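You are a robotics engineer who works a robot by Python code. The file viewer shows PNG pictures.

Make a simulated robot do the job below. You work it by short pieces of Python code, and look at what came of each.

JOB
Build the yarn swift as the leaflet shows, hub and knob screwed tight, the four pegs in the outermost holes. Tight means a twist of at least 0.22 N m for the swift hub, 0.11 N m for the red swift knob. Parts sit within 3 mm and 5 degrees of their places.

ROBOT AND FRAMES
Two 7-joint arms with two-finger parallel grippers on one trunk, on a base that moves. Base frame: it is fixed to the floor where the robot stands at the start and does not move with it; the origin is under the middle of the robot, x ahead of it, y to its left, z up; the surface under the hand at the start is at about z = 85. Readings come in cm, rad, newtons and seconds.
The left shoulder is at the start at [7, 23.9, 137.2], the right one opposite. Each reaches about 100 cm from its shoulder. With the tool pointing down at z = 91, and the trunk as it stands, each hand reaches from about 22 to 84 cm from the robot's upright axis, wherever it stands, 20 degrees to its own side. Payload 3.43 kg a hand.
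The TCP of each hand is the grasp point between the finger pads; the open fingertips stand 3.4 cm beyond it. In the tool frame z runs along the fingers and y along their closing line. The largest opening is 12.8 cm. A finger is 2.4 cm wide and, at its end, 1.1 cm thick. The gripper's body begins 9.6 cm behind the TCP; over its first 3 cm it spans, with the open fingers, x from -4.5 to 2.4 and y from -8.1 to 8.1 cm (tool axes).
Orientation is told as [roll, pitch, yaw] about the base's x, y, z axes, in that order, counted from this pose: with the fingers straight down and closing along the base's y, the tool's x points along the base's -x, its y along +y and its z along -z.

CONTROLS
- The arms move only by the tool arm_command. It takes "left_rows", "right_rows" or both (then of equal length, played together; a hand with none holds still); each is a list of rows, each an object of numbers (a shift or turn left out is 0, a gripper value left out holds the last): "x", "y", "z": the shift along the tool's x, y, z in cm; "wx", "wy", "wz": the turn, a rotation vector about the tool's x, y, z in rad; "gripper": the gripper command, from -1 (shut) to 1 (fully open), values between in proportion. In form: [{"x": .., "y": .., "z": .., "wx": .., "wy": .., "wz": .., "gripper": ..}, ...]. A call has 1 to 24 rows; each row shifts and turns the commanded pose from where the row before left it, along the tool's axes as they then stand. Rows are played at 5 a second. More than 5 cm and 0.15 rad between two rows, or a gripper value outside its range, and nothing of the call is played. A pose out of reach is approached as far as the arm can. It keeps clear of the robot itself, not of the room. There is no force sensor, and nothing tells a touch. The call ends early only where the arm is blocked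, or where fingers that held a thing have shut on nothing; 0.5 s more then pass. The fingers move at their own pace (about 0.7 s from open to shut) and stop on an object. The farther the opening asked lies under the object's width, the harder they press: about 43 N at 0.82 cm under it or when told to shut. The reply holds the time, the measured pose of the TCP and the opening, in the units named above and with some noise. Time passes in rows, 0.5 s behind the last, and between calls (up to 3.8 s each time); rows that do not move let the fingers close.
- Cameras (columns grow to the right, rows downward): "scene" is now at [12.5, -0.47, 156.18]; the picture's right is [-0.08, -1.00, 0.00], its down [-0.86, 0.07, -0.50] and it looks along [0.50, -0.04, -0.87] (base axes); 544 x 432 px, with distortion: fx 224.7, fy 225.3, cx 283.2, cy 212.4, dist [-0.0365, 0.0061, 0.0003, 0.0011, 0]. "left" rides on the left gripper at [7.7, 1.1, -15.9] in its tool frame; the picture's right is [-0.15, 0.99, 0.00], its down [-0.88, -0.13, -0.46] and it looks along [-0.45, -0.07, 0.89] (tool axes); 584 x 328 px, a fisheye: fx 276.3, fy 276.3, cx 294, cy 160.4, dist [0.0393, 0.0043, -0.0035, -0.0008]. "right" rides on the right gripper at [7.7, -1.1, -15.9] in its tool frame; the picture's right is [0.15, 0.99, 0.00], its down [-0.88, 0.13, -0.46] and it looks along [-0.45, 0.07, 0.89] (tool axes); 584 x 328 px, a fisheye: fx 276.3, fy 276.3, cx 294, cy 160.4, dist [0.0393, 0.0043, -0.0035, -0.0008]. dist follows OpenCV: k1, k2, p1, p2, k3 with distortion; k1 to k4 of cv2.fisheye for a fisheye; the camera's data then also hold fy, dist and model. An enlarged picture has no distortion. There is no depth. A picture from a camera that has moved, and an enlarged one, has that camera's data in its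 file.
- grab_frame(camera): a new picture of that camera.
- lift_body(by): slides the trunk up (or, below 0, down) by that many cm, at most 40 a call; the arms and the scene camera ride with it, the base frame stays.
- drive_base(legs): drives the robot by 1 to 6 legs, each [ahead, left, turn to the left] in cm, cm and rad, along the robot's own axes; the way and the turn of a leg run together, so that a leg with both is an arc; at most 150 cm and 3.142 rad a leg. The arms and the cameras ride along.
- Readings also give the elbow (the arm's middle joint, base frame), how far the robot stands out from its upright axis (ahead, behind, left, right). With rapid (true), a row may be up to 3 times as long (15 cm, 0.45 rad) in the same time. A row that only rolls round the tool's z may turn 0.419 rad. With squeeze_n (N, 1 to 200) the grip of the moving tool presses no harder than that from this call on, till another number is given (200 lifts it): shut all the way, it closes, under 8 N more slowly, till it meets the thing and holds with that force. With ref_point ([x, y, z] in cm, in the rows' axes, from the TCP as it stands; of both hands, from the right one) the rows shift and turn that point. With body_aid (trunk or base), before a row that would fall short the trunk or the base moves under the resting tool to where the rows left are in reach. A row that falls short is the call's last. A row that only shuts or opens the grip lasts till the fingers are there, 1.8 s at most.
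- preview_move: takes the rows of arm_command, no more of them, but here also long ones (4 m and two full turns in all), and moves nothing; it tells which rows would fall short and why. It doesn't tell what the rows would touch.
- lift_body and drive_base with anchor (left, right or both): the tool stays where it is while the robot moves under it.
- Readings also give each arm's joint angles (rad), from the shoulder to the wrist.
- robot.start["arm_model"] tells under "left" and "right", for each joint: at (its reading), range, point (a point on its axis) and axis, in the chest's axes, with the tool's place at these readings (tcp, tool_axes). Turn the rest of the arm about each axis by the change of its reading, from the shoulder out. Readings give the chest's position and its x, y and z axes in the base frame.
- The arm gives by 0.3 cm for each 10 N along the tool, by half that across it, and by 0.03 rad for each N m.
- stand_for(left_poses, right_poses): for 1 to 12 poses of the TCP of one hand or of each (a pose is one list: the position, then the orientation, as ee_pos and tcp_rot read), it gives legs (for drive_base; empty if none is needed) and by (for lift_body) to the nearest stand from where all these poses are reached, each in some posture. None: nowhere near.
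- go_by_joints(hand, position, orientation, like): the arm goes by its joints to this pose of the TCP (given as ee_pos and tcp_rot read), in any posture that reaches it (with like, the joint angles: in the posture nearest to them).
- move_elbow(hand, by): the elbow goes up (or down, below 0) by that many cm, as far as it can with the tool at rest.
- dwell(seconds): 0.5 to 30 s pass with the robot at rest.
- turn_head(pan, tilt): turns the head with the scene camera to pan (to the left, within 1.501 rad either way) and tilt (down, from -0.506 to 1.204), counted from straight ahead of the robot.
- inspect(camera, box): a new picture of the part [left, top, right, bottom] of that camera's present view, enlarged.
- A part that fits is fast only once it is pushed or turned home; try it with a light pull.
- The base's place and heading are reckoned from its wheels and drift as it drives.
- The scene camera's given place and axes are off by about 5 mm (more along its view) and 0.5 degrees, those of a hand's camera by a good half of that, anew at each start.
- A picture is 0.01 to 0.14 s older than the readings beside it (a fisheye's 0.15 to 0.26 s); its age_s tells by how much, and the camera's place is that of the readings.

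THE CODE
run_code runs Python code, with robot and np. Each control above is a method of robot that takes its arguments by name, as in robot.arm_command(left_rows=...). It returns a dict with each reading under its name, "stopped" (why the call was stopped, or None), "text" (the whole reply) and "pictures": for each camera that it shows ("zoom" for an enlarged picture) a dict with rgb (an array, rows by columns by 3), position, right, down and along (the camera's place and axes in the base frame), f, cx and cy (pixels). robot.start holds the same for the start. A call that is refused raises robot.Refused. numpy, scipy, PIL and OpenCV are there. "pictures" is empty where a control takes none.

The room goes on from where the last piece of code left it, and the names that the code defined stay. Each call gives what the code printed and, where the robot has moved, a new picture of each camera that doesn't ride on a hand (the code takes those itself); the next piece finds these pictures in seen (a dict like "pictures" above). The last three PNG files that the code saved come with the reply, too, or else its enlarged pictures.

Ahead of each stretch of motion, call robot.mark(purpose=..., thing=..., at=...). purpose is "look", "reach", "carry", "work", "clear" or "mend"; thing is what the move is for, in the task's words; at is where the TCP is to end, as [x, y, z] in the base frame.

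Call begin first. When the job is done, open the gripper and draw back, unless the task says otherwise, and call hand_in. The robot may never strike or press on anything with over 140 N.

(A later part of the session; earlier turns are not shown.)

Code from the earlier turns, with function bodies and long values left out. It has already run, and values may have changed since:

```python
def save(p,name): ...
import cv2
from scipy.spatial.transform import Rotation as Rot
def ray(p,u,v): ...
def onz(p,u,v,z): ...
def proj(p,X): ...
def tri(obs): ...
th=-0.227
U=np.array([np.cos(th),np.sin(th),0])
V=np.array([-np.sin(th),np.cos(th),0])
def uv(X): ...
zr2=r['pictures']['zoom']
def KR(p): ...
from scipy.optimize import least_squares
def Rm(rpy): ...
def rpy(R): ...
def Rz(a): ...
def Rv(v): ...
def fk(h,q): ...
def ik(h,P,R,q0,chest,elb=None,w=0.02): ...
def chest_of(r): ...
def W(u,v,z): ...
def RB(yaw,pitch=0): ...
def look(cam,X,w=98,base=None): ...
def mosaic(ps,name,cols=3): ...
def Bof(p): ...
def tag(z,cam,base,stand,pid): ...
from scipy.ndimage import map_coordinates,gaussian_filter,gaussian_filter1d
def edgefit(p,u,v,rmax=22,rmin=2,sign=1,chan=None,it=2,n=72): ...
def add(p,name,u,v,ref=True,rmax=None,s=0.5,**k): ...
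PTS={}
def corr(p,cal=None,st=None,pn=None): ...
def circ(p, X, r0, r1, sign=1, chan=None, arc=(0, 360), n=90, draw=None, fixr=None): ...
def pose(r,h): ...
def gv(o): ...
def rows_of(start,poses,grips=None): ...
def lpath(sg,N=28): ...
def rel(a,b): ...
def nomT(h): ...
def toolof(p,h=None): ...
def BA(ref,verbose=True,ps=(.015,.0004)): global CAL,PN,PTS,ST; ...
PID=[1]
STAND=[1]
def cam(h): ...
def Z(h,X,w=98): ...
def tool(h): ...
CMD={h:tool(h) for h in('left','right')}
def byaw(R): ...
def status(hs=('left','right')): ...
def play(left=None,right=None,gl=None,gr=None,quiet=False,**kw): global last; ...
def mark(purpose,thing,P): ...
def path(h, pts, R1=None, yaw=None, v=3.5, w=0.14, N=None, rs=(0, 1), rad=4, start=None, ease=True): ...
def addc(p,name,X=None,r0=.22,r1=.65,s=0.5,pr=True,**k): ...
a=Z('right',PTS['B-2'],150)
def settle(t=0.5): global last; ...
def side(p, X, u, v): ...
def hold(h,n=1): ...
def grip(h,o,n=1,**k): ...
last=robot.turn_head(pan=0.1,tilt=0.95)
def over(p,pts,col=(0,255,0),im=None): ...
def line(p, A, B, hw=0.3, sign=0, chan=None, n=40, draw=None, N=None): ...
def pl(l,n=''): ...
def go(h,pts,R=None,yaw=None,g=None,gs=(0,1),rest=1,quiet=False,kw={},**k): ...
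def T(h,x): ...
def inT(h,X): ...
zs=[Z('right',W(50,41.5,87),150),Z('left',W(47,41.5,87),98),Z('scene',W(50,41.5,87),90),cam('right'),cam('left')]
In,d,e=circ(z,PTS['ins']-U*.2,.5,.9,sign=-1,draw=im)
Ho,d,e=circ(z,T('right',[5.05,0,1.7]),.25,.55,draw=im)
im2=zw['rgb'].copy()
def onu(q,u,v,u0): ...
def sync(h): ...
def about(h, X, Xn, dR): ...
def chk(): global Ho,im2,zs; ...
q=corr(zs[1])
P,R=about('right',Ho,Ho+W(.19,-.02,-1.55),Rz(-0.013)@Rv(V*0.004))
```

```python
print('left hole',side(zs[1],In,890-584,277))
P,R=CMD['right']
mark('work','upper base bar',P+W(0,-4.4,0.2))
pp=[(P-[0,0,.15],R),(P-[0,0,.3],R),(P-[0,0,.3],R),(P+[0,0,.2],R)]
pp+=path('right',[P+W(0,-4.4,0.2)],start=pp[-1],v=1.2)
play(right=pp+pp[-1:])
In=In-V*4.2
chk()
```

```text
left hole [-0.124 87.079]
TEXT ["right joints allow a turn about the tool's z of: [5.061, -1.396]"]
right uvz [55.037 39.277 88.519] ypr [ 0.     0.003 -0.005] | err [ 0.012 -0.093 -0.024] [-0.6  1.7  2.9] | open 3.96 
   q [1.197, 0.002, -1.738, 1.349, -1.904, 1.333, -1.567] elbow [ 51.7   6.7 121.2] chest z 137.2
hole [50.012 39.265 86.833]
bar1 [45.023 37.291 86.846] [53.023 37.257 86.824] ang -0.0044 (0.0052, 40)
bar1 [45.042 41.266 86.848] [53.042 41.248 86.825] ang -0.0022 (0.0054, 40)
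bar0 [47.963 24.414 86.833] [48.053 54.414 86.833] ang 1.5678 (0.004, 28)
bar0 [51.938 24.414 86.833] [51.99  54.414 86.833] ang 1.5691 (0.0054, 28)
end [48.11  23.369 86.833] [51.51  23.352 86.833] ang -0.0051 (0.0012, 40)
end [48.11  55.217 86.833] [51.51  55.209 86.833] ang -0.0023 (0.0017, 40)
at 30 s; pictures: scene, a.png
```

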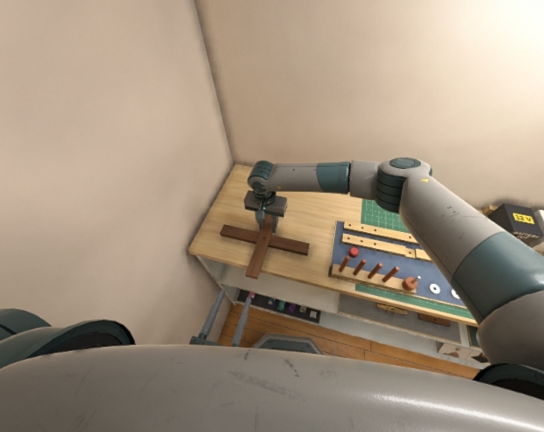

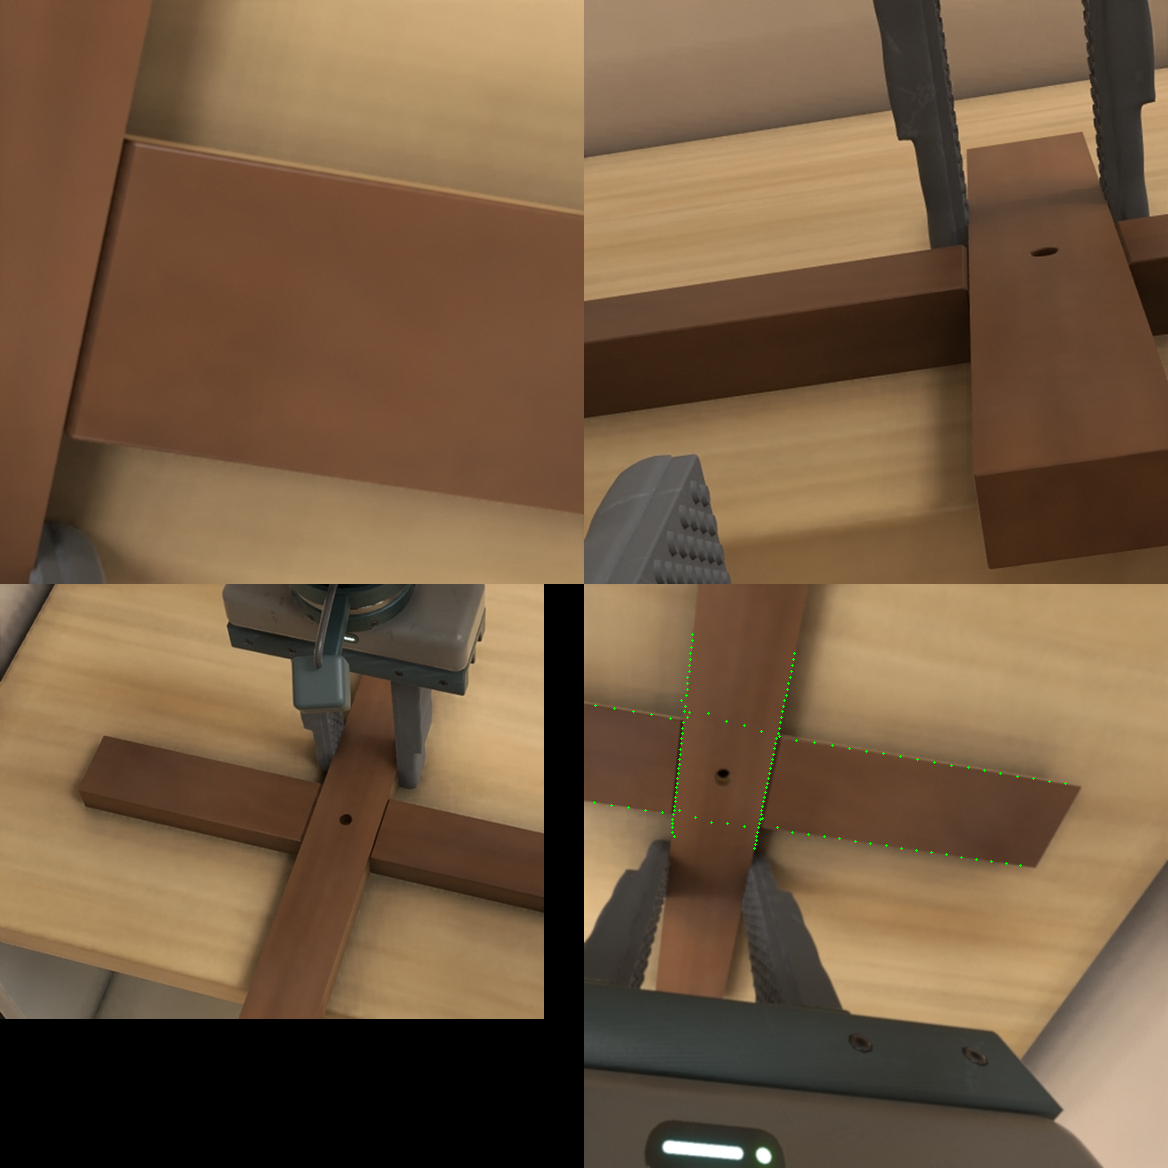

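```python
def polyfit(p,X,r0,r1,sign=0,chan=None,ns=12,arc=(0,360),draw=None,mask=None):
    q=corr(p);g=p['rgb'].astype(float); g=g.mean(2) if chan is None else g@np.array(chan,float);n=240
    a=np.radians(np.linspace(*arc,n,endpoint=False))+th;rr=np.linspace(r0,r1,120)
    P=X+np.stack([np.outer(np.cos(a),rr),np.outer(np.sin(a),rr),np.zeros((n,120))],2)
    px=proj(q,P.reshape(-1,3)).reshape(n,120,2);st=np.linalg.norm(px[:,1]-px[:,0],axis=1).mean()
    d=gaussian_filter1d(map_coordinates(g,[px[...,1],px[...,0]],order=1,mode='nearest'),max(1,0.9/st),axis=1,order=1,mode='nearest')
    k=(np.abs(d) if sign==0 else sign*d).argmax(1);pts=P[np.arange(n),k,:2];w=2*np.pi/ns
    def f(x):
        e=pts-x[:2];an=(np.arctan2(e[:,1],e[:,0])-th-x[3]+w/2)%w-w/2
        return np.linalg.norm(e,axis=1)*np.cos(an)-x[2]
    s=min((least_squares(f,[X[0],X[1],np.median(rr[k]),ph],loss='cauchy',f_scale=0.01) for ph in np.arange(4)*w/4),key=lambda s:s.cost)
    if draw is not None:
        for u,v in px[np.arange(n),k]: cv2.circle(draw,(int(round(u)),int(round(v))),0,(0,255,0),-1)
    return np.r_[s.x[:2],X[2]],round(2*s.x[2],3),round(s.x[3]%w,3),round(float(np.median(np.abs(s.fun))),4)
HUB=PTS['hubtop'].copy()
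f=polyfit(zr2,np.r_[HUB[:2],90.35],1.5,2.1,chan=[1,-1.3,0],sign=-1);print(uv(f[0]),f[1:])
yh=f[2]+np.round((0.95-f[2])/(np.pi/6))*np.pi/6;print(yh)
CEN=W(50.0,39.27,86.83)
sync('right');sync('left')
P=CMD['right'][0]
rp=path('right',[P+W(0,-3,16),np.r_[HUB[:2],105],np.r_[HUB[:2],96.5]],RB(yh),v=4.9,rad=7,rs=(.15,.85))
RLH=RB(np.pi-0.003,np.pi/2-0.04)
lp=path('left',[W(29,39.3,86.75),W(33.0,39.3,86.75)],RLH,N=len(rp),rs=(0,.7))
print(len(rp),[uv(p).round(0) for p,_ in rp])
print(robot.preview_move(left_rows=rows_of(CMD['left'],lp[1::2]),right_rows=rows_of(CMD['right'],rp[1::2]))['text'])
mark('clear','upper base bar',P)
grip('right',6.0,quiet=True)
mark('reach','swift hub',np.r_[HUB[:2],91.5])
play(left=lp+lp[-1:],right=rp+rp[-1:])
zs=[Z('right',HUB-[0,0,3],130),Z('left',W(38,39.3,86.5),200),Z('scene',HUB,90)]
mosaic(zs,'a.png')
```

```text
[44.567 -8.313 90.35 ] (np.float64(3.485), np.float64(0.262), 0.005)
0.7855987755982988
24 [array([55., 39., 89.]), array([55., 39., 90.]), array([55., 39., 91.]), array([55., 39., 93.]), array([55., 38., 95.]), array([55., 38., 97.]), array([ 55.,  37., 100.]), array([ 55.,  35., 103.]), array([ 54.,  31., 104.]), array([ 53.,  27., 105.]), array([ 52.,  22., 105.]), array([ 51.,  18., 105.]), array([ 50.,  13., 105.]), array([ 48.,   9., 105.]), array([ 47.,   4., 105.]), array([ 47.,   0., 105.]), array([ 46.,  -3., 105.]), array([ 45.,  -6., 104.]), array([ 45.,  -8., 103.]), array([ 45.,  -8., 101.]), array([45., -8., 99.]), array([45., -8., 98.]), array([45., -8., 97.]), array([45., -8., 96.])]
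every row is in reach
TEXT ["right joints allow a turn about the tool's z of: [5.061, -1.396]"]
TEXT ["left joints allow a turn about the tool's z of: [2.618, -0.873]", "right joints allow a turn about the tool's z of: [4.887, -1.222]"]
TEXT ["left joints allow a turn about the tool's z of: [2.443, -1.047]", "right joints allow a turn about the tool's z of: [5.585, -0.524]"]
left uvz [32.831 39.134 86.868] ypr [-0.014  1.525  3.127] | err [-0.169 -0.166  0.118] [0.6 6.  1.7] | open 7.02 
   q [-0.714, 0.148, -0.319, 1.922, 0.513, 0.391, 2.569] elbow [-19.9  46.4 102.9] chest z 137.11
right uvz [44.4   -8.314 96.362] ypr [0.009 0.004 0.785] | err [-0.145 -0.015 -0.138] [ 3.5  8.8 -0.9] | open 6.01 
   q [1.272, 1.232, -1.827, 2.36, -2.033, 1.276, -2.564] elbow [ 35.  -38.8 131.3] chest z 137.11
at 37 s; pictures: scene, a.png
```

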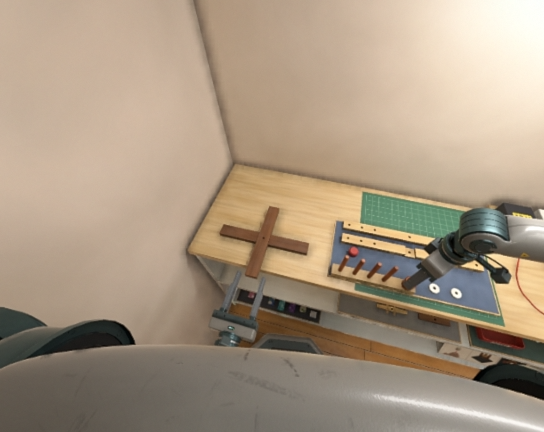

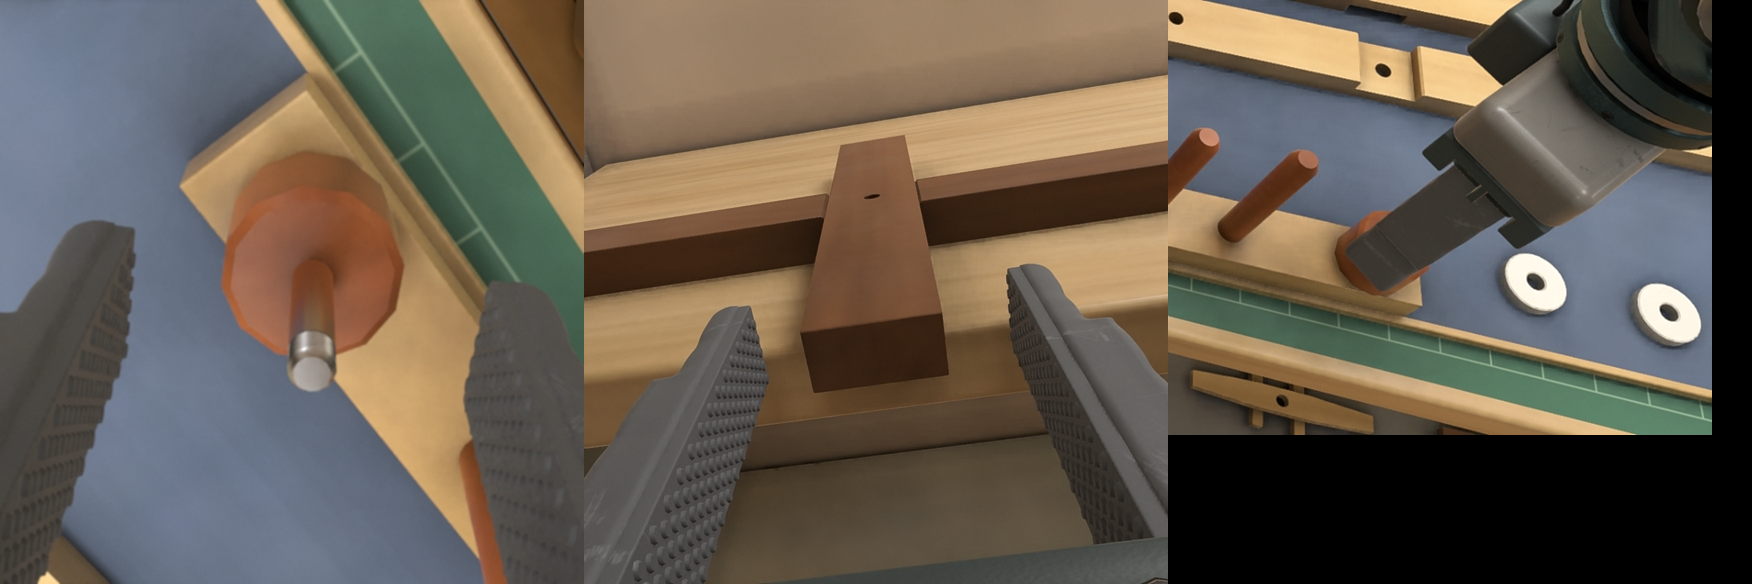

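```python
z=Z('right',HUB-[0,0,3.5],98);im=z['rgb'].copy()
f=polyfit(z,np.r_[HUB[:2],90.35],1.55,2.05,chan=[1,-1.3,0],sign=-1,arc=(-50,140),draw=im);print(uv(f[0]),f[1:])
f=polyfit(z,np.r_[HUB[:2],87.68],1.55,2.05,chan=[1,-1.3,0],sign=-1,arc=(145,305),draw=im);print(uv(f[0]),f[1:])
print('top',uv(onz(corr(zs[0]),311,373,HUB[2])))
q=corr(zs[1]);C=[onu(q,u-584,v,36.0) for u,v in [(801,334),(942,313),(814,391),(948,374)]]
print([uv(c) for c in C],[inT('left',c) for c in C]);print('hole',side(zs[1],CEN,872-584,196.5))
zc=Z('scene',CEN,90);print(uv(circ(zc,CEN,.2,.6)[0]))
save({'rgb':im},'a.png')
```

```text
[44.381 -8.108 90.35 ] (np.float64(3.497), np.float64(0.269), 0.0059)
[44.395 -8.088 87.68 ] (np.float64(3.521), np.float64(0.26), 0.0062)
top [44.386 -8.129 95.011]
[array([36.   , 41.417, 86.926]), array([36.   , 37.478, 86.952]), array([36.   , 41.411, 85.097]), array([36.   , 37.508, 85.054])] [array([ 0.202, -2.287,  3.16 ]), array([0.231, 1.652, 3.164]), array([-1.624, -2.28 ,  3.244]), array([-1.665,  1.624,  3.251])]
hole [-0.149 86.982]
[50.098 39.42  86.83 ]
at 37 s; pictures: a.png
```

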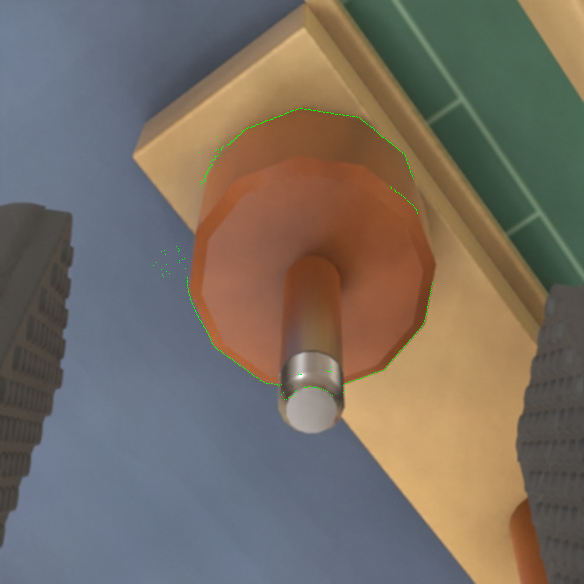

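```python
sync('right');sync('left')
GH=W(44.40,-8.13,91.5)
rp=path('right',[GH],RB(yh),N=6);lp=path('left',[W(37.0,39.44,86.68)],RLH,N=6)
play(left=lp+lp[-1:],right=rp+rp[-1:],gr=list(np.linspace(5.7,4.4,6))+[None],gl=list(np.linspace(6.7,5,6))+[None])
z=Z('right',HUB-[0,0,3.5],120);im=z['rgb'].copy()
f=polyfit(z,np.r_[GH[:2],90.35],1.55,2.05,chan=[1,-1.3,0],sign=-1,arc=(-20,110),draw=im);print(uv(f[0]),f[1:],inT('right',f[0]))
f=polyfit(z,np.r_[GH[:2],87.68],1.55,2.05,chan=[1,-1.3,0],sign=-1,arc=(155,295),draw=im);print(uv(f[0]),f[1:],inT('right',f[0]))
zs=[z,Z('left',W(40,39.3,86.5),160)]
for s in(-2,2): l=pl(line(zs[1],W(40.8,39.44+s,86.96),W(47,39.42+s,86.96)));print(inT('left',l[0]),inT('left',l[1]))
mosaic([im,zs[1]],'a.png')
```

```text
TEXT ["left joints allow a turn about the tool's z of: [2.443, -1.047]", "right joints allow a turn about the tool's z of: [5.76, -0.524]"]
left uvz [37.1   39.519 86.637] ypr [-0.099  1.531  3.042] | err [ 0.1    0.079 -0.043] [ 3.9 -0.1  1.7] | open 5.0 
   q [-0.628, 0.122, -0.302, 1.895, 0.536, 0.328, 2.55] elbow [-16.8  45.7 101.2] chest z 137.11
right uvz [44.675 -8.124 91.527] ypr [-0.001 -0.004  0.787] | err [0.275 0.006 0.027] [ 1.8 -3.3  1. ] | open 4.3 
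   q [1.176, 1.182, -1.854, 2.288, -2.143, 1.206, -2.538] elbow [ 36.2 -38.1 128.9] chest z 137.11
[44.595 -8.392 90.35 ] (np.float64(3.505), np.float64(0.255), 0.0123) [ 0.25  -0.131  1.176]
[44.59  -8.413 87.68 ] (np.float64(3.417), np.float64(0.256), 0.0048) [ 0.278 -0.14   3.846]
 [40.8  37.44 86.96] [47.    37.423 86.96 ] ang -0.0028 (0.0016, 40)
[0.479 2.073 3.686] [0.726 2.082 9.882]
 [40.8   41.471 86.96 ] [47.    41.471 86.96 ] ang -0.0001 (0.0018, 40)
[ 0.463 -1.958  3.682] [ 0.71  -1.965  9.877]
at 39 s; pictures: scene, a.png
```

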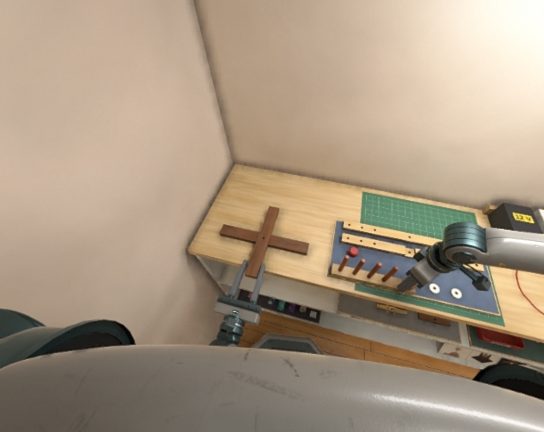

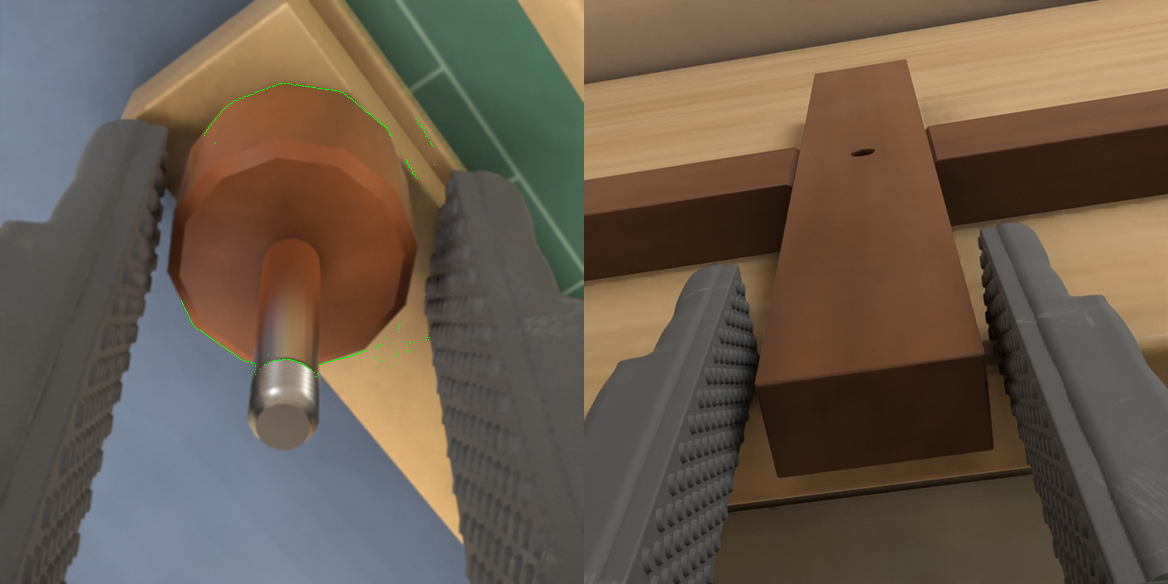

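```python
X=onz(corr(z),284,426,HUB[2]);print(uv(X),inT('right',X))
def path(h,pts,R1=None,yaw=None,v=3.5,w=0.145,N=None,rs=(0,1),rad=4,start=None,ease=0.3):
    P0,Ra=start or CMD[h];pts=[P0]+[np.array(p,float) for p in pts];D=[pts[0]]
    for a,b,c in zip(pts[:-2],pts[1:-1],pts[2:]):
        la,lc=np.linalg.norm(a-b),np.linalg.norm(c-b);s=b+(a-b)/la*min(rad,la/2);e=b+(c-b)/lc*min(rad,lc/2)
        D+=[(1-t)**2*s+2*t*(1-t)*b+t*t*e for t in np.linspace(0,1,15)]
    D=np.array(D+[pts[-1]]);L=np.r_[0,np.cumsum(np.linalg.norm(np.diff(D,axis=0),axis=1))]
    yaw=yaw or 0
    rv=np.zeros(3) if R1 is None else Rot.from_matrix((Rz(yaw)@Ra).T@R1).as_rotvec()
    def prof(t,a,b):
        x=np.linspace(0,1,401);vel=np.sin(np.pi/2*np.clip(x/a,0,1))*np.sin(np.pi/2*np.clip((1-x)/b,0,1))**2
        s=np.cumsum(vel);return np.interp(t,x,s/s[-1])
    def mk(N):
        t=np.linspace(0,1,N+1)[1:];s=prof(t,0.2,ease) if ease else t
        f=prof(np.clip((t-rs[0])/(rs[1]-rs[0]),0,1),0.08,0.2)
        return [(np.array([np.interp(x*L[-1],L,D[:,k]) for k in range(3)]),Rz(yaw*g)@Ra@Rv(rv*g)) for x,g in zip(s,f)]
    if N: return mk(N)
    for N in range(1,200):
        o=mk(N);ro=rows_of((P0,Ra),o)
        if max(np.linalg.norm([r['x'],r['y'],r['z']]) for r in ro)<=v and max(np.linalg.norm([r['wx'],r['wy'],r['wz']]) for r in ro)<=w: return o
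sync('right');sync('left')
GH=W(44.585,-8.37,91.5);PL=CMD['left'][0]-V*0.06
mark('work','base cross, held steady',PL)
play(left=[(PL,Rv(-U*0.003)@CMD['left'][1])]*5,right=[(GH,RB(yh))]*5,gl=[None,0,0,0,0],squeeze_n=60)
def hubchk():
    global z,im
    z=Z('right',T('right',[0,0,0.3]),120);im=z['rgb'].copy()
    f=polyfit(z,T('right',[0,0,1.15]),1.55,2.05,chan=[1,-1.3,0],sign=-1,arc=(-10,100),draw=im);print(uv(f[0]),f[1:],inT('right',f[0]))
    f=circ(z,T('right',[0,0,-3.5]),.2,.36,sign=0,draw=im);print(uv(f[0]),f[1:],inT('right',f[0]))
hubchk();mosaic([im,Z('left',W(40,39.3,86.5),160)],'a.png')
```

```text
[44.573 -8.427 95.011] [ 0.274 -0.145 -3.486]
TEXT ["left joints allow a turn about the tool's z of: [2.443, -1.047]", "right joints allow a turn about the tool's z of: [5.76, -0.524]"]
left uvz [37.055 39.485 86.51 ] ypr [ 0.031  1.531 -3.112] | err [-0.045  0.026 -0.127] [-2.2  0.1 -0.7] | open 3.96 
   q [-0.628, 0.124, -0.304, 1.895, 0.539, 0.328, 2.552] elbow [-16.9  45.9 100.7] chest z 137.11
right uvz [44.422 -8.185 91.663] ypr [-0.001 -0.003  0.785] | err [-0.163  0.185  0.163] [ 1.6 -2.7 -0.9] | open 4.3 
   q [1.175, 1.189, -1.855, 2.29, -2.145, 1.204, -2.543] elbow [ 36.  -38.  129.2] chest z 137.11
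[44.457 -8.18  90.513] (np.float64(3.462), np.float64(0.267), 0.0024) [-0.025 -0.02   1.15 ]
[44.432 -8.204 95.163] (np.float64(0.595), 0.0021) [-0.004 -0.023 -3.5  ]
at 40 s; pictures: scene, a.png
```

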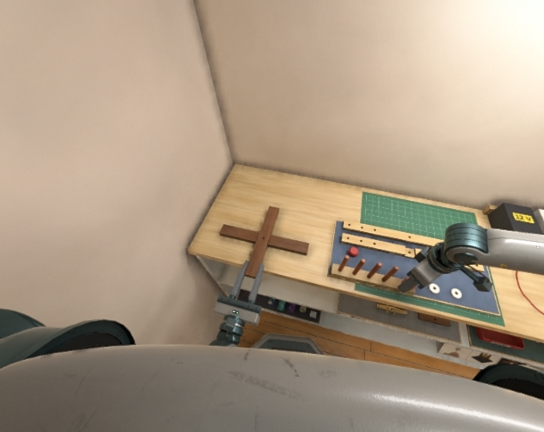

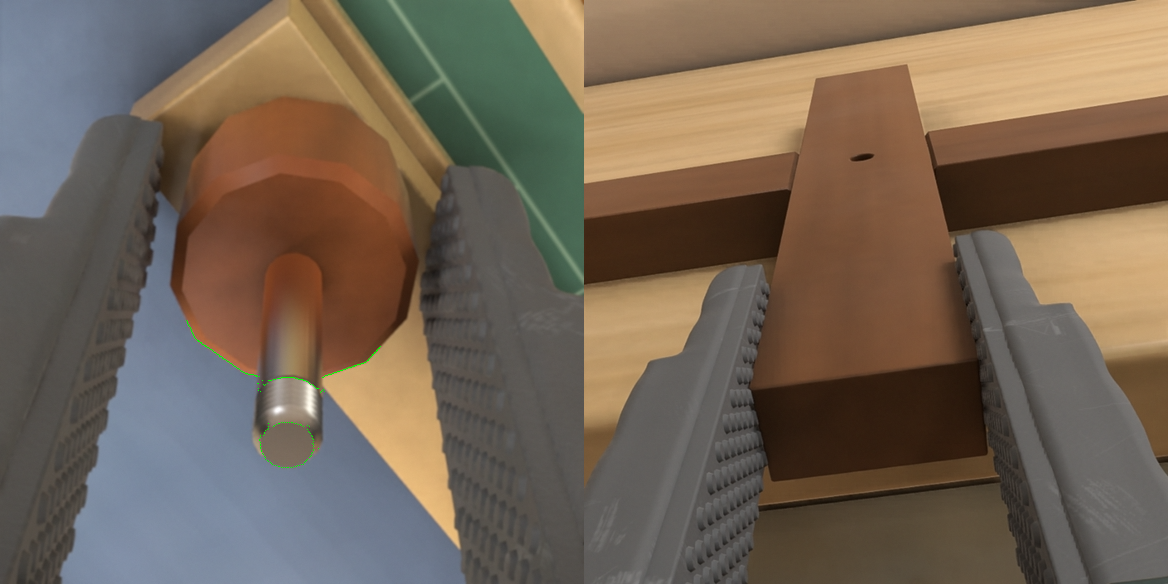

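```python
CMD['right']=(W(44.53,-8.32,91.55),CMD['right'][1])
mark('reach','swift hub',CMD['right'][0])
grip('right',0,squeeze_n=60)
hubchk();im0=im
mark('carry','swift hub',np.r_[CEN[:2],91.8])
P=CMD['right'][0]
go('right',[P+[0,0,7.5],W(52.5,-6.5,100),W(51,34,99),np.r_[CEN[:2],94.8]],RB(1.25),v=4.5,rad=3.5,rs=(.3,.9),rest=3)
hubchk()
zs=[Z('left',CEN+[0,0,3],98),Z('scene',CEN+[0,0,2],90),Z('right',CEN,260)]
mosaic([im0,im]+zs,'a.png')
```

```text
TEXT ["right joints allow a turn about the tool's z of: [5.76, -0.524]"]
right uvz [44.443 -8.169 91.605] ypr [-0.005  0.001  0.785] | err [-0.087  0.151  0.055] [-4.4 -2.6 -0.2] | open 3.35 
   q [1.175, 1.183, -1.855, 2.292, -2.149, 1.213, -2.536] elbow [ 35.8 -37.8 128.8] chest z 137.11
[44.499 -8.166 90.455] (np.float64(3.462), np.float64(0.271), 0.0026) [-0.043 -0.032  1.15 ]
[44.473 -8.162 95.105] (np.float64(0.597), 0.0026) [-0.021 -0.034 -3.5  ]
TEXT ["right joints allow a turn about the tool's z of: [5.934, -0.349]"]
right uvz [49.941 39.294 94.512] ypr [-0.     0.002  1.249] | err [-0.059  0.024 -0.288] [-2.2  0.6 -0.6] | open 3.35 
   q [1.297, 0.014, -1.754, 1.59, -1.855, 1.4, -2.613] elbow [ 53.4   6.3 124.8] chest z 137.08
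[49.798 39.264 93.362] (np.float64(3.648), np.float64(0.314), 0.1262) [0.071 0.126 1.15 ]
[50.024 39.346 98.012] (np.float64(0.543), 0.0329) [-0.068 -0.062 -3.5  ]
at 46 s; pictures: scene, a.png
```

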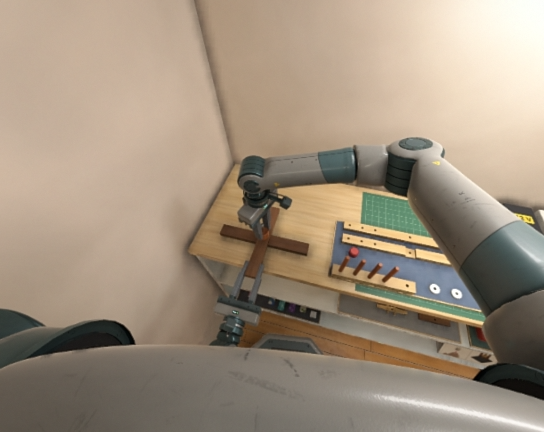

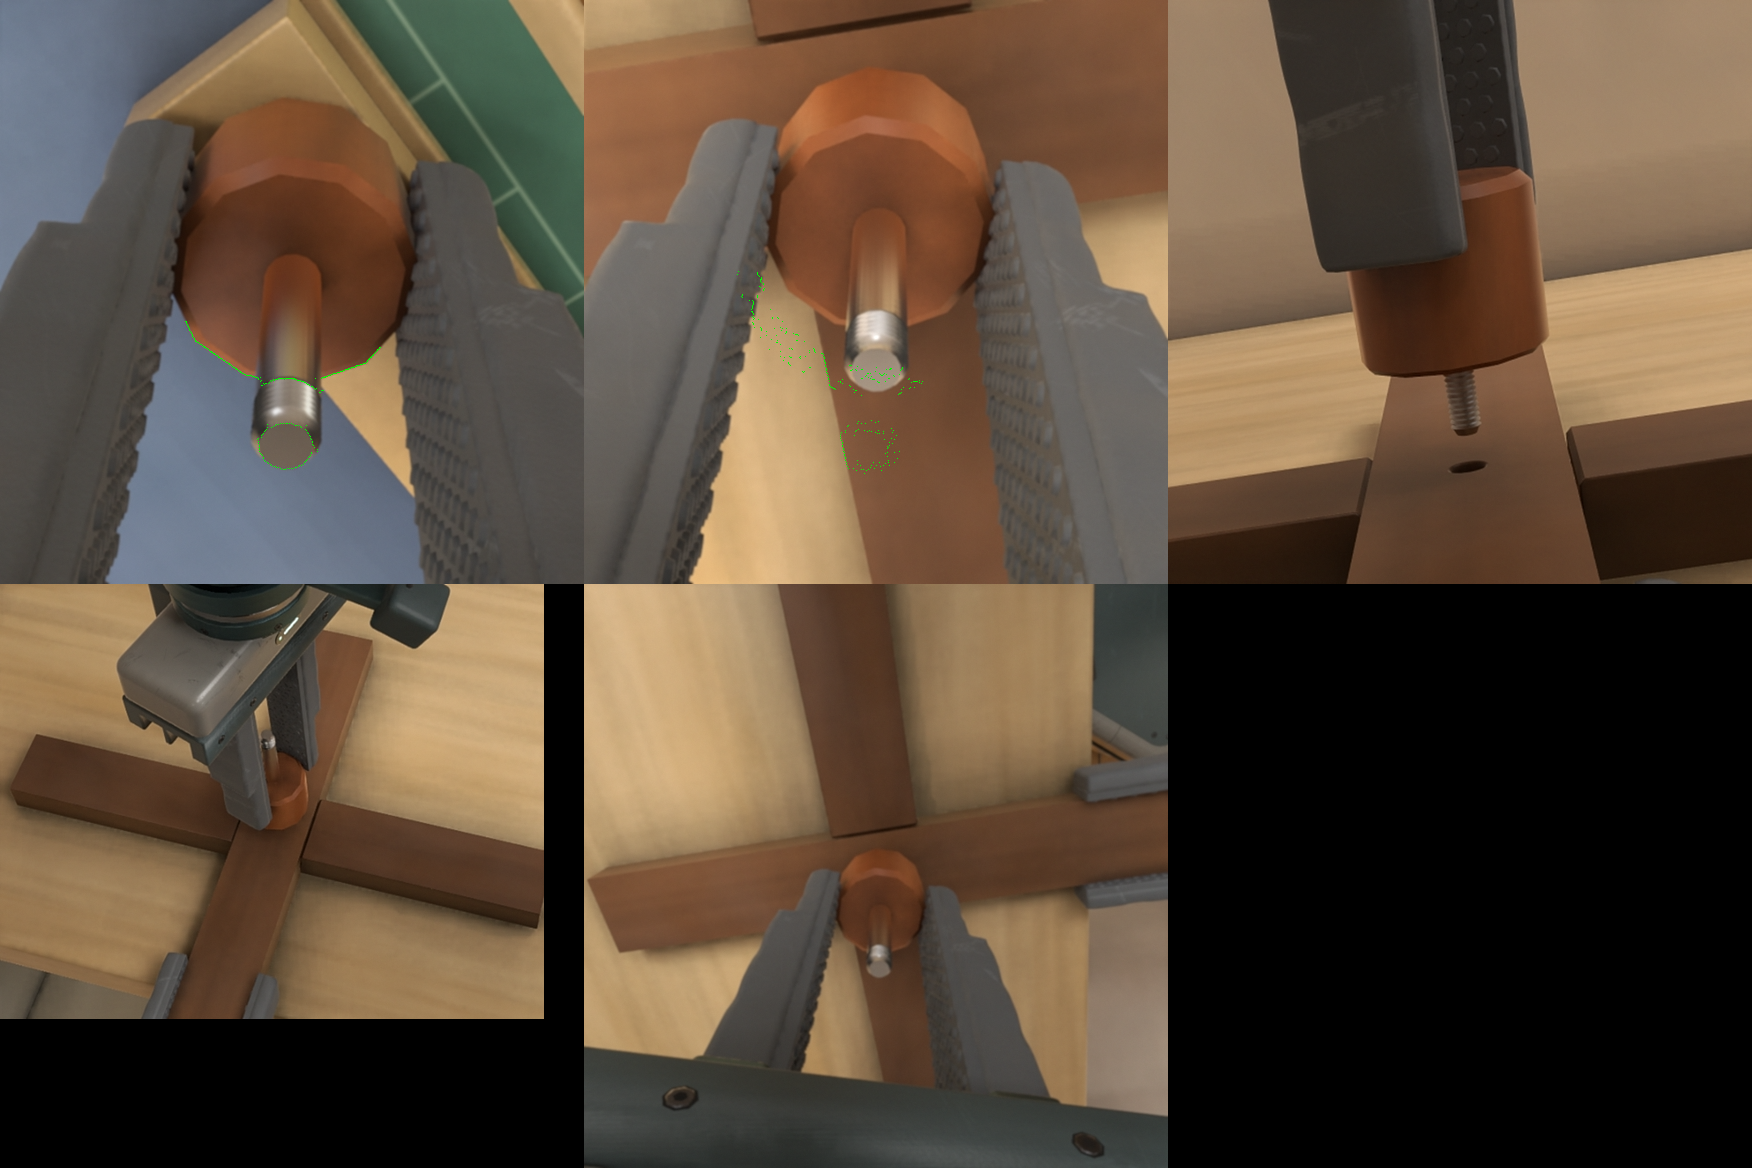

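```python
zr=Z('scene',PTS['p2']-[0,0,5],90);zl_=Z('left',CEN+[0,0,1.8],60)
print('left: hole',side(zs[0],CEN,1468-1168,467),'tip',side(zs[0],CEN,1466.5-1168,433),'hub edges',[side(zs[0],CEN,u-1168,v) for u,v in [(1348,275),(1360,358),(1533,190),(1548,328)]])
print('fingertip',side(zs[0],CEN-U*2.5,1390-1168,265))
print('top tri',tri([(corr(z),876-584,369),(corr(zs[1]),267,737-584)]))
X=tri([(corr(z),876-584,369),(corr(zs[1]),267,737-584)])[0];print(uv(X),inT('right',X))
im=z['rgb'].copy()
for tz in(2.4,2.6):
    f=polyfit(z,T('right',[0,0,tz]),1.55,2.05,chan=[1,-1.3,0],sign=-1,arc=(15,125),draw=im);print(uv(f[0]),f[1:],inT('right',f[0]))
    f=polyfit(z,T('right',[0,0,tz+2.67]),1.55,2.05,chan=[1,-1.3,0],sign=-1,arc=(195,305),draw=im);print(uv(f[0]),f[1:],inT('right',f[0]))
    f=circ(z,T('right',[0,0,tz-4.65]),.2,.36,sign=0,draw=im);print(uv(f[0]),f[1:],inT('right',f[0]))
mosaic([over(zr,PTS.values()),zl_,im],'a.png')
```

```text
left: hole [-0.289 86.977] tip [-0.22  87.633] hub edges [array([-1.947, 90.808]), array([-2.001, 89.329]), array([ 1.598, 91.71 ]), array([ 1.58 , 89.322])]
fingertip [-1.012 91.17 ]
top tri (array([57.481, 27.04 , 96.231]), [0.034, 0.034])
[49.921 39.283 96.231] [ 0.021  0.016 -1.719]
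[49.933 39.18  92.112] (np.float64(3.341), np.float64(0.182), 0.0092) [ 0.105 -0.028  2.4  ]
[49.943 39.16  89.442] (np.float64(3.441), np.float64(0.204), 0.004) [ 0.115 -0.043  5.07 ]
[49.942 39.291 96.762] (np.float64(0.584), 0.038) [ 0.008 -0.002 -2.25 ]
[49.952 39.246 91.912] (np.float64(3.388), np.float64(0.188), 0.0087) [ 0.036 -0.025  2.6  ]
[49.957 39.226 89.242] (np.float64(3.465), np.float64(0.203), 0.0039) [ 0.048 -0.036  5.27 ]
[49.901 39.156 96.562] (np.float64(0.592), 0.0057) [ 0.148 -0.005 -2.05 ]
at 46 s; pictures: a.png
```

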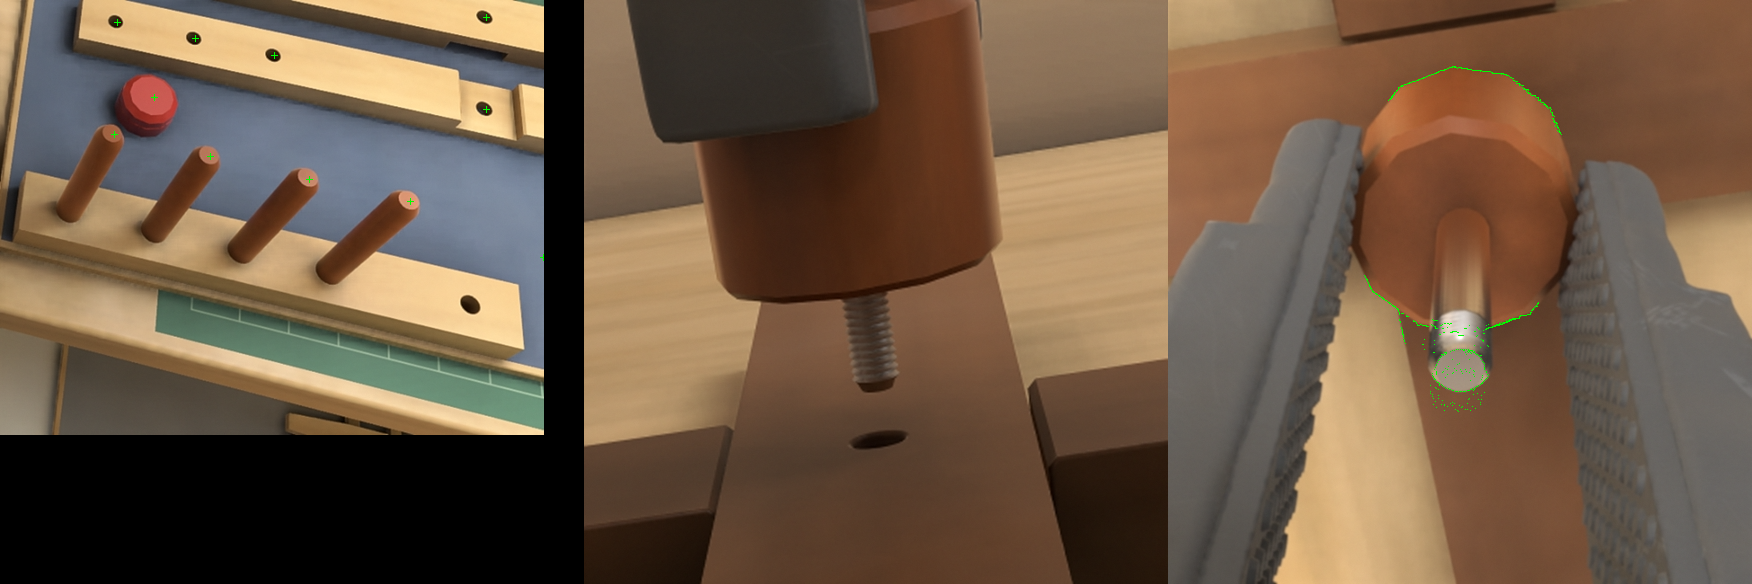

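```python
print('left: hole',side(zl_,CEN,878.5-584,439.5),'tip',side(zl_,CEN,876.5-584,388))
def basecen(p,zt=86.83,draw=None):
    c=np.r_[CEN[:2],zt];us=[];vs=[]
    for s in(-2,2):
        for a,b in((-14,-3),(8,15)):
            l=line(p,c+W(s,a,0),c+W(s,b,0),hw=.35,sign=np.sign(-s),draw=draw);pl(l,'bar0')
        for a,b in((-8,-5),(5,13)):
            l=line(p,c+W(a,s,0),c+W(b,s,0),hw=.35,sign=0,draw=draw);pl(l,'bar1')
im=zs[2]['rgb'].copy();basecen(zs[2],86.9,im);save({'rgb':im},'a.png')
print(uv(T('right',[0.04,-0.04,6.9])))
```

```text
left: hole [-0.294 86.984] tip [-0.223 87.636]
bar0 [47.863 25.27  86.9  ] [47.968 36.27  86.9  ] ang 1.5613 (0.0046, 29)
bar0 [47.948 47.27  86.9  ] [47.943 54.27  86.9  ] ang 1.5715 (0.1919, 40)
bar1 [42.   37.46 86.9 ] [45.  37.4 86.9] ang -0.0197 (0.0164, 40)
bar1 [55.    37.309 86.9  ] [63.    37.221 86.9  ] ang -0.0110 (0.0041, 40)
bar0 [51.818 25.27  86.9  ] [51.92 36.27 86.9 ] ang 1.5615 (0.0025, 31)
bar0 [52.011 47.27  86.9  ] [52.075 54.27  86.9  ] ang 1.5616 (0.0107, 40)
bar1 [42.    41.578 86.9  ] [45.    41.567 86.9  ] ang -0.0039 (0.0139, 40)
bar1 [55.    41.492 86.9  ] [63.    41.528 86.9  ] ang 0.0045 (0.025, 40)
[49.962 39.228 87.612]
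at 46 s; pictures: a.png
```

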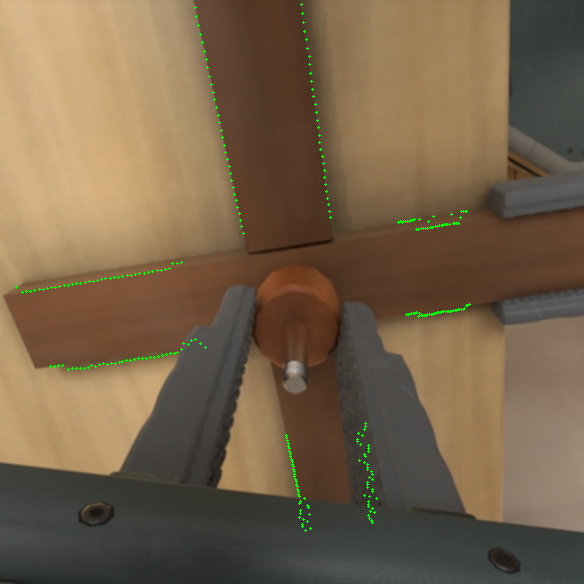

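```python
P=CMD['right'][0]+W(0.01,0.07,0)
go('right',[P-[0,0,.3],P-[0,0,1.9]],v=0.45,rad=.15,rest=2)
LB=[int(x) for x in np.r_[proj(corr(cam('left')),CEN+[0,0,2.2])[0]-35,proj(corr(cam('left')),CEN+[0,0,2.2])[0]+35]];print(LB)
def ZB(h,box):
    b=cam(h);return tag(robot.inspect(camera=h,box=box)['pictures']['zoom'],h,b,STAND[0],PID[0])
def hubview():
    global a,z
    a=ZB('left',LB);z=Z('right',T('right',[0,0,0.3]),120);return [a,z]
mosaic(hubview(),'a.png')
```

```text
TEXT ["right joints allow a turn about the tool's z of: [6.109, -0.349]"]
right uvz [50.022 39.542 93.805] ypr [-0.002  0.     1.25 ] | err [0.012 0.202 0.905] [-0.9 -1.5 -0.2] | open 3.35 
   q [1.286, 0.009, -1.761, 1.569, -1.861, 1.389, -2.625] elbow [ 53.1   7.  124.5] chest z 137.21
[260, 34, 330, 104]
at 48 s; pictures: scene, a.png
```

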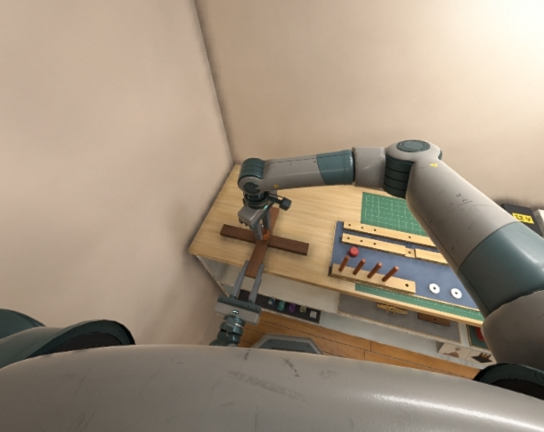

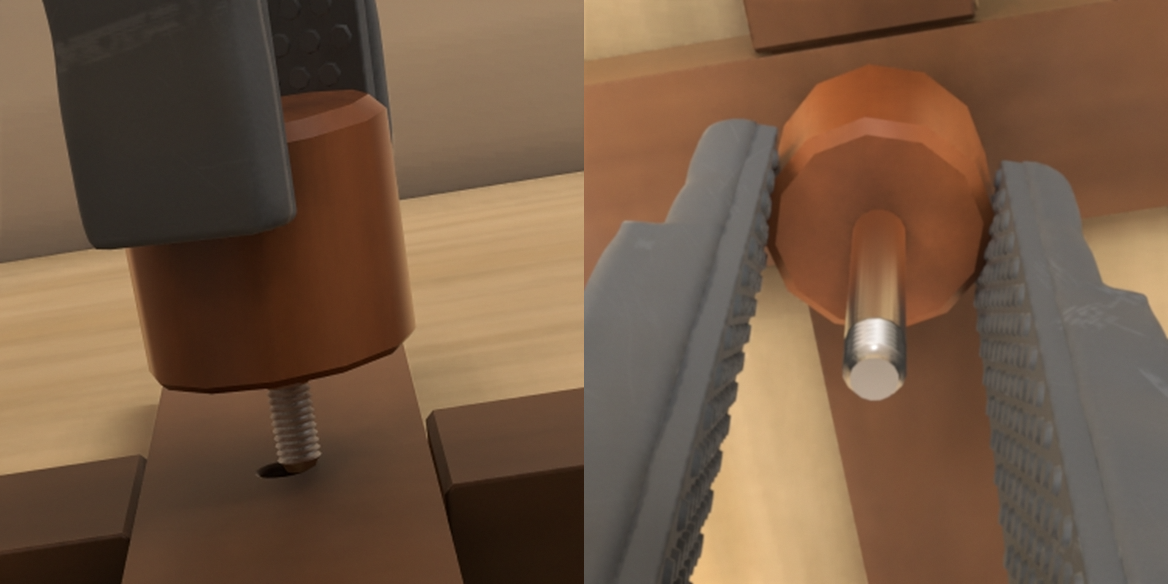

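```python
def vedges(p,X,r,z0,z1,hw=.25,chan=None,sign=0,draw=None,pr=True):
    # silhouette edges of a vertical cylinder; lateral offsets (to the picture's right) of its axis at z0 and z1
    o=corr(p)['position'];n=np.array(X)-o;n[2]=0;n/=np.linalg.norm(n);Rr=np.cross(n,[0,0,1]);out=[]
    for s in(-1,1):
        l=line(p,np.r_[X[:2],z0]+Rr*r*s,np.r_[X[:2],z1]+Rr*r*s,hw=hw,N=Rr*s,chan=chan,sign=sign,draw=draw)
        out.append([(l[0]-X)@Rr,(l[1]-X)@Rr,l[2]])
    out=np.array(out)
    if pr: print('axis',out[:,:2].mean(0),'dia',out[1,:2]-out[0,:2],'res',out[:,2])
    return out[:,:2].mean(0)
print('hole',side(a,CEN,287,470),'tip',side(a,CEN,298,470));vedges(a,CEN+V*.25,1.79,88.8,90.2)
vedges(zl_,CEN+V*.25,1.79,89.45,90.85)
mark('mend','swift hub',np.r_[CEN[:2],93])
P=CMD['right'][0]
go('right',[P+[0,0,1.35]],v=0.5,rest=2)
mosaic(hubview(),'a.png');vedges(a,CEN+V*.25,1.79,89,90.3)
```

```text
hole [-0.401 86.995] tip [-0.253 86.972]
axis [ 0.013 -0.01 ] dia [3.576 3.578] res [0.002 0.002]
axis [0.041 0.094] dia [3.575 3.503] res [0.011 0.003]
TEXT ["right joints allow a turn about the tool's z of: [5.934, -0.349]"]
right uvz [50.005 39.409 94.099] ypr [0.    0.003 1.25 ] | err [-0.005  0.069 -0.151] [-2.5  1.3 -0.4] | open 3.35 
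   q [1.292, 0.012, -1.759, 1.581, -1.859, 1.393, -2.618] elbow [ 52.9   6.3 124.9] chest z 137.21
axis [0.239 0.218] dia [3.575 3.591] res [0.001 0.002]
at 49 s; pictures: scene, a.png
```

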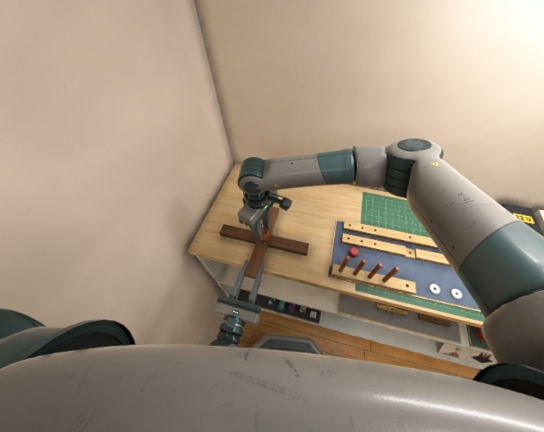

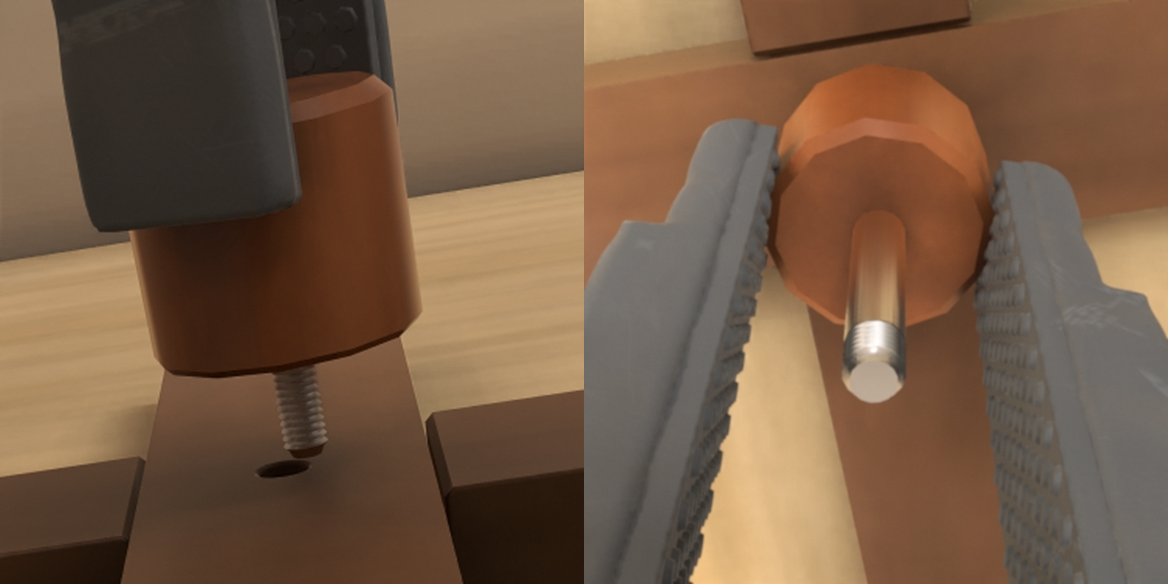

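```python
h=side(a,CEN,284,469.5);t=side(a,CEN,309.5,455);print(h,t,t-h)
print('finger now',side(a,CEN-U*2,301,195)-h,'before',side(zl_,CEN-U*2,878-584,100)-side(zl_,CEN,878.5-584,439.5))
vedges(a,CEN,1.79,88.95,91.3)
im=z['rgb'].copy()
f=polyfit(z,T('right',[0,0,5.3]),1.55,2.05,chan=[1,-1.3,0],sign=-1,arc=(195,305),draw=im);print(uv(f[0]),f[1:],inT('right',f[0]))
X=onz(corr(z),874-584,381,T('right',[0,0,-2.0])[2]);print(uv(X),inT('right',X))
def ucen(zt=86.9):
    p=Z('right',CEN-V*3,200);c=np.r_[CEN[:2],zt]
    l=[line(p,c+W(s,-10,0),c+W(s,-3,0),hw=.35,sign=np.sign(-s)) for s in(-2,2)]
    m0,m1=(l[0][0]+l[1][0])/2,(l[0][1]+l[1][1])/2;r=m1+(m1-m0)*3/7;print('ucen',uv(r),'width',(l[1][1]-l[0][1])@U,l[0][2:],l[1][2:]);return r@U
ucen();print(uv(T('right',[0.1,-0.04,6.9])))
zc=Z('scene',CEN+[0,0,4],60);mosaic([im,zc],'a.png')
```

```text
[-0.305 86.977] [ 0.066 87.118] [0.371 0.141]
finger now [0.739 3.719] before [0.605 4.253]
axis [-0.    -0.068] dia [3.581 3.594] res [0.007 0.003]
[49.997 39.308 88.799] (np.float64(3.486), np.float64(0.207), 0.0034) [ 0.083 -0.027  5.3  ]
[50.024 39.442 96.099] [-0.032 -0.007 -2.   ]
ucen [50.084 39.27  86.9  ] width 3.9642799286016723 (0.0037, 40) (0.0015, 40)
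[50.002 39.284 87.199]
at 49 s; pictures: a.png
```

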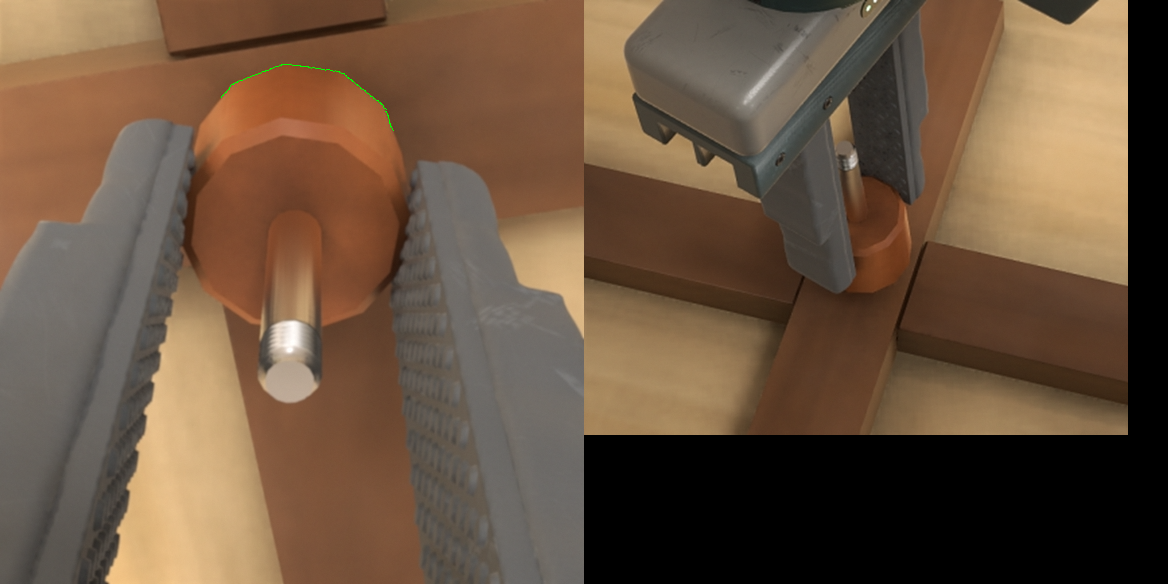

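```python
P=CMD['right'][0]
go('right',[P+W(.07,.30,-.04)],N=2,rest=1)
mosaic(hubview(),'a.png')
def hubal():
    ax=vedges(a,CEN+V*.25,1.79,88.85,91.2,hw=.3);f=edgefit(a,285,470,36,rmin=3);h=side(a,CEN+V*.25,*f[:2]);print('hole',f[:2],h,'tip-hole',ax[0]+(ax[0]-ax[1])*1.8/2.35-h[0])
    print(ucen()-T('right',[0.1,-0.04,6.9])@U)
hubal()
```

```text
TEXT ["right joints allow a turn about the tool's z of: [5.934, -0.349]"]
right uvz [50.007 39.59  94.049] ypr [-0.001  0.003  1.248] | err [-0.073 -0.05  -0.161] [-2.8 -0.2 -1.9] | open 3.35 
   q [1.292, 0.007, -1.759, 1.573, -1.857, 1.391, -2.621] elbow [ 53.5   6.9 124.7] chest z 137.22
axis [0.094 0.042] dia [3.57  3.564] res [0.019 0.004]
hole (288.05645751953125, 462.1468811035156) [ 0.015 87.055] tip-hole 0.1198036644869088
ucen [49.994 39.27  86.9  ] width 3.962130811493662 (0.0023, 40) (0.002, 40)
-0.02073398077551758
at 50 s; pictures: scene, a.png
```

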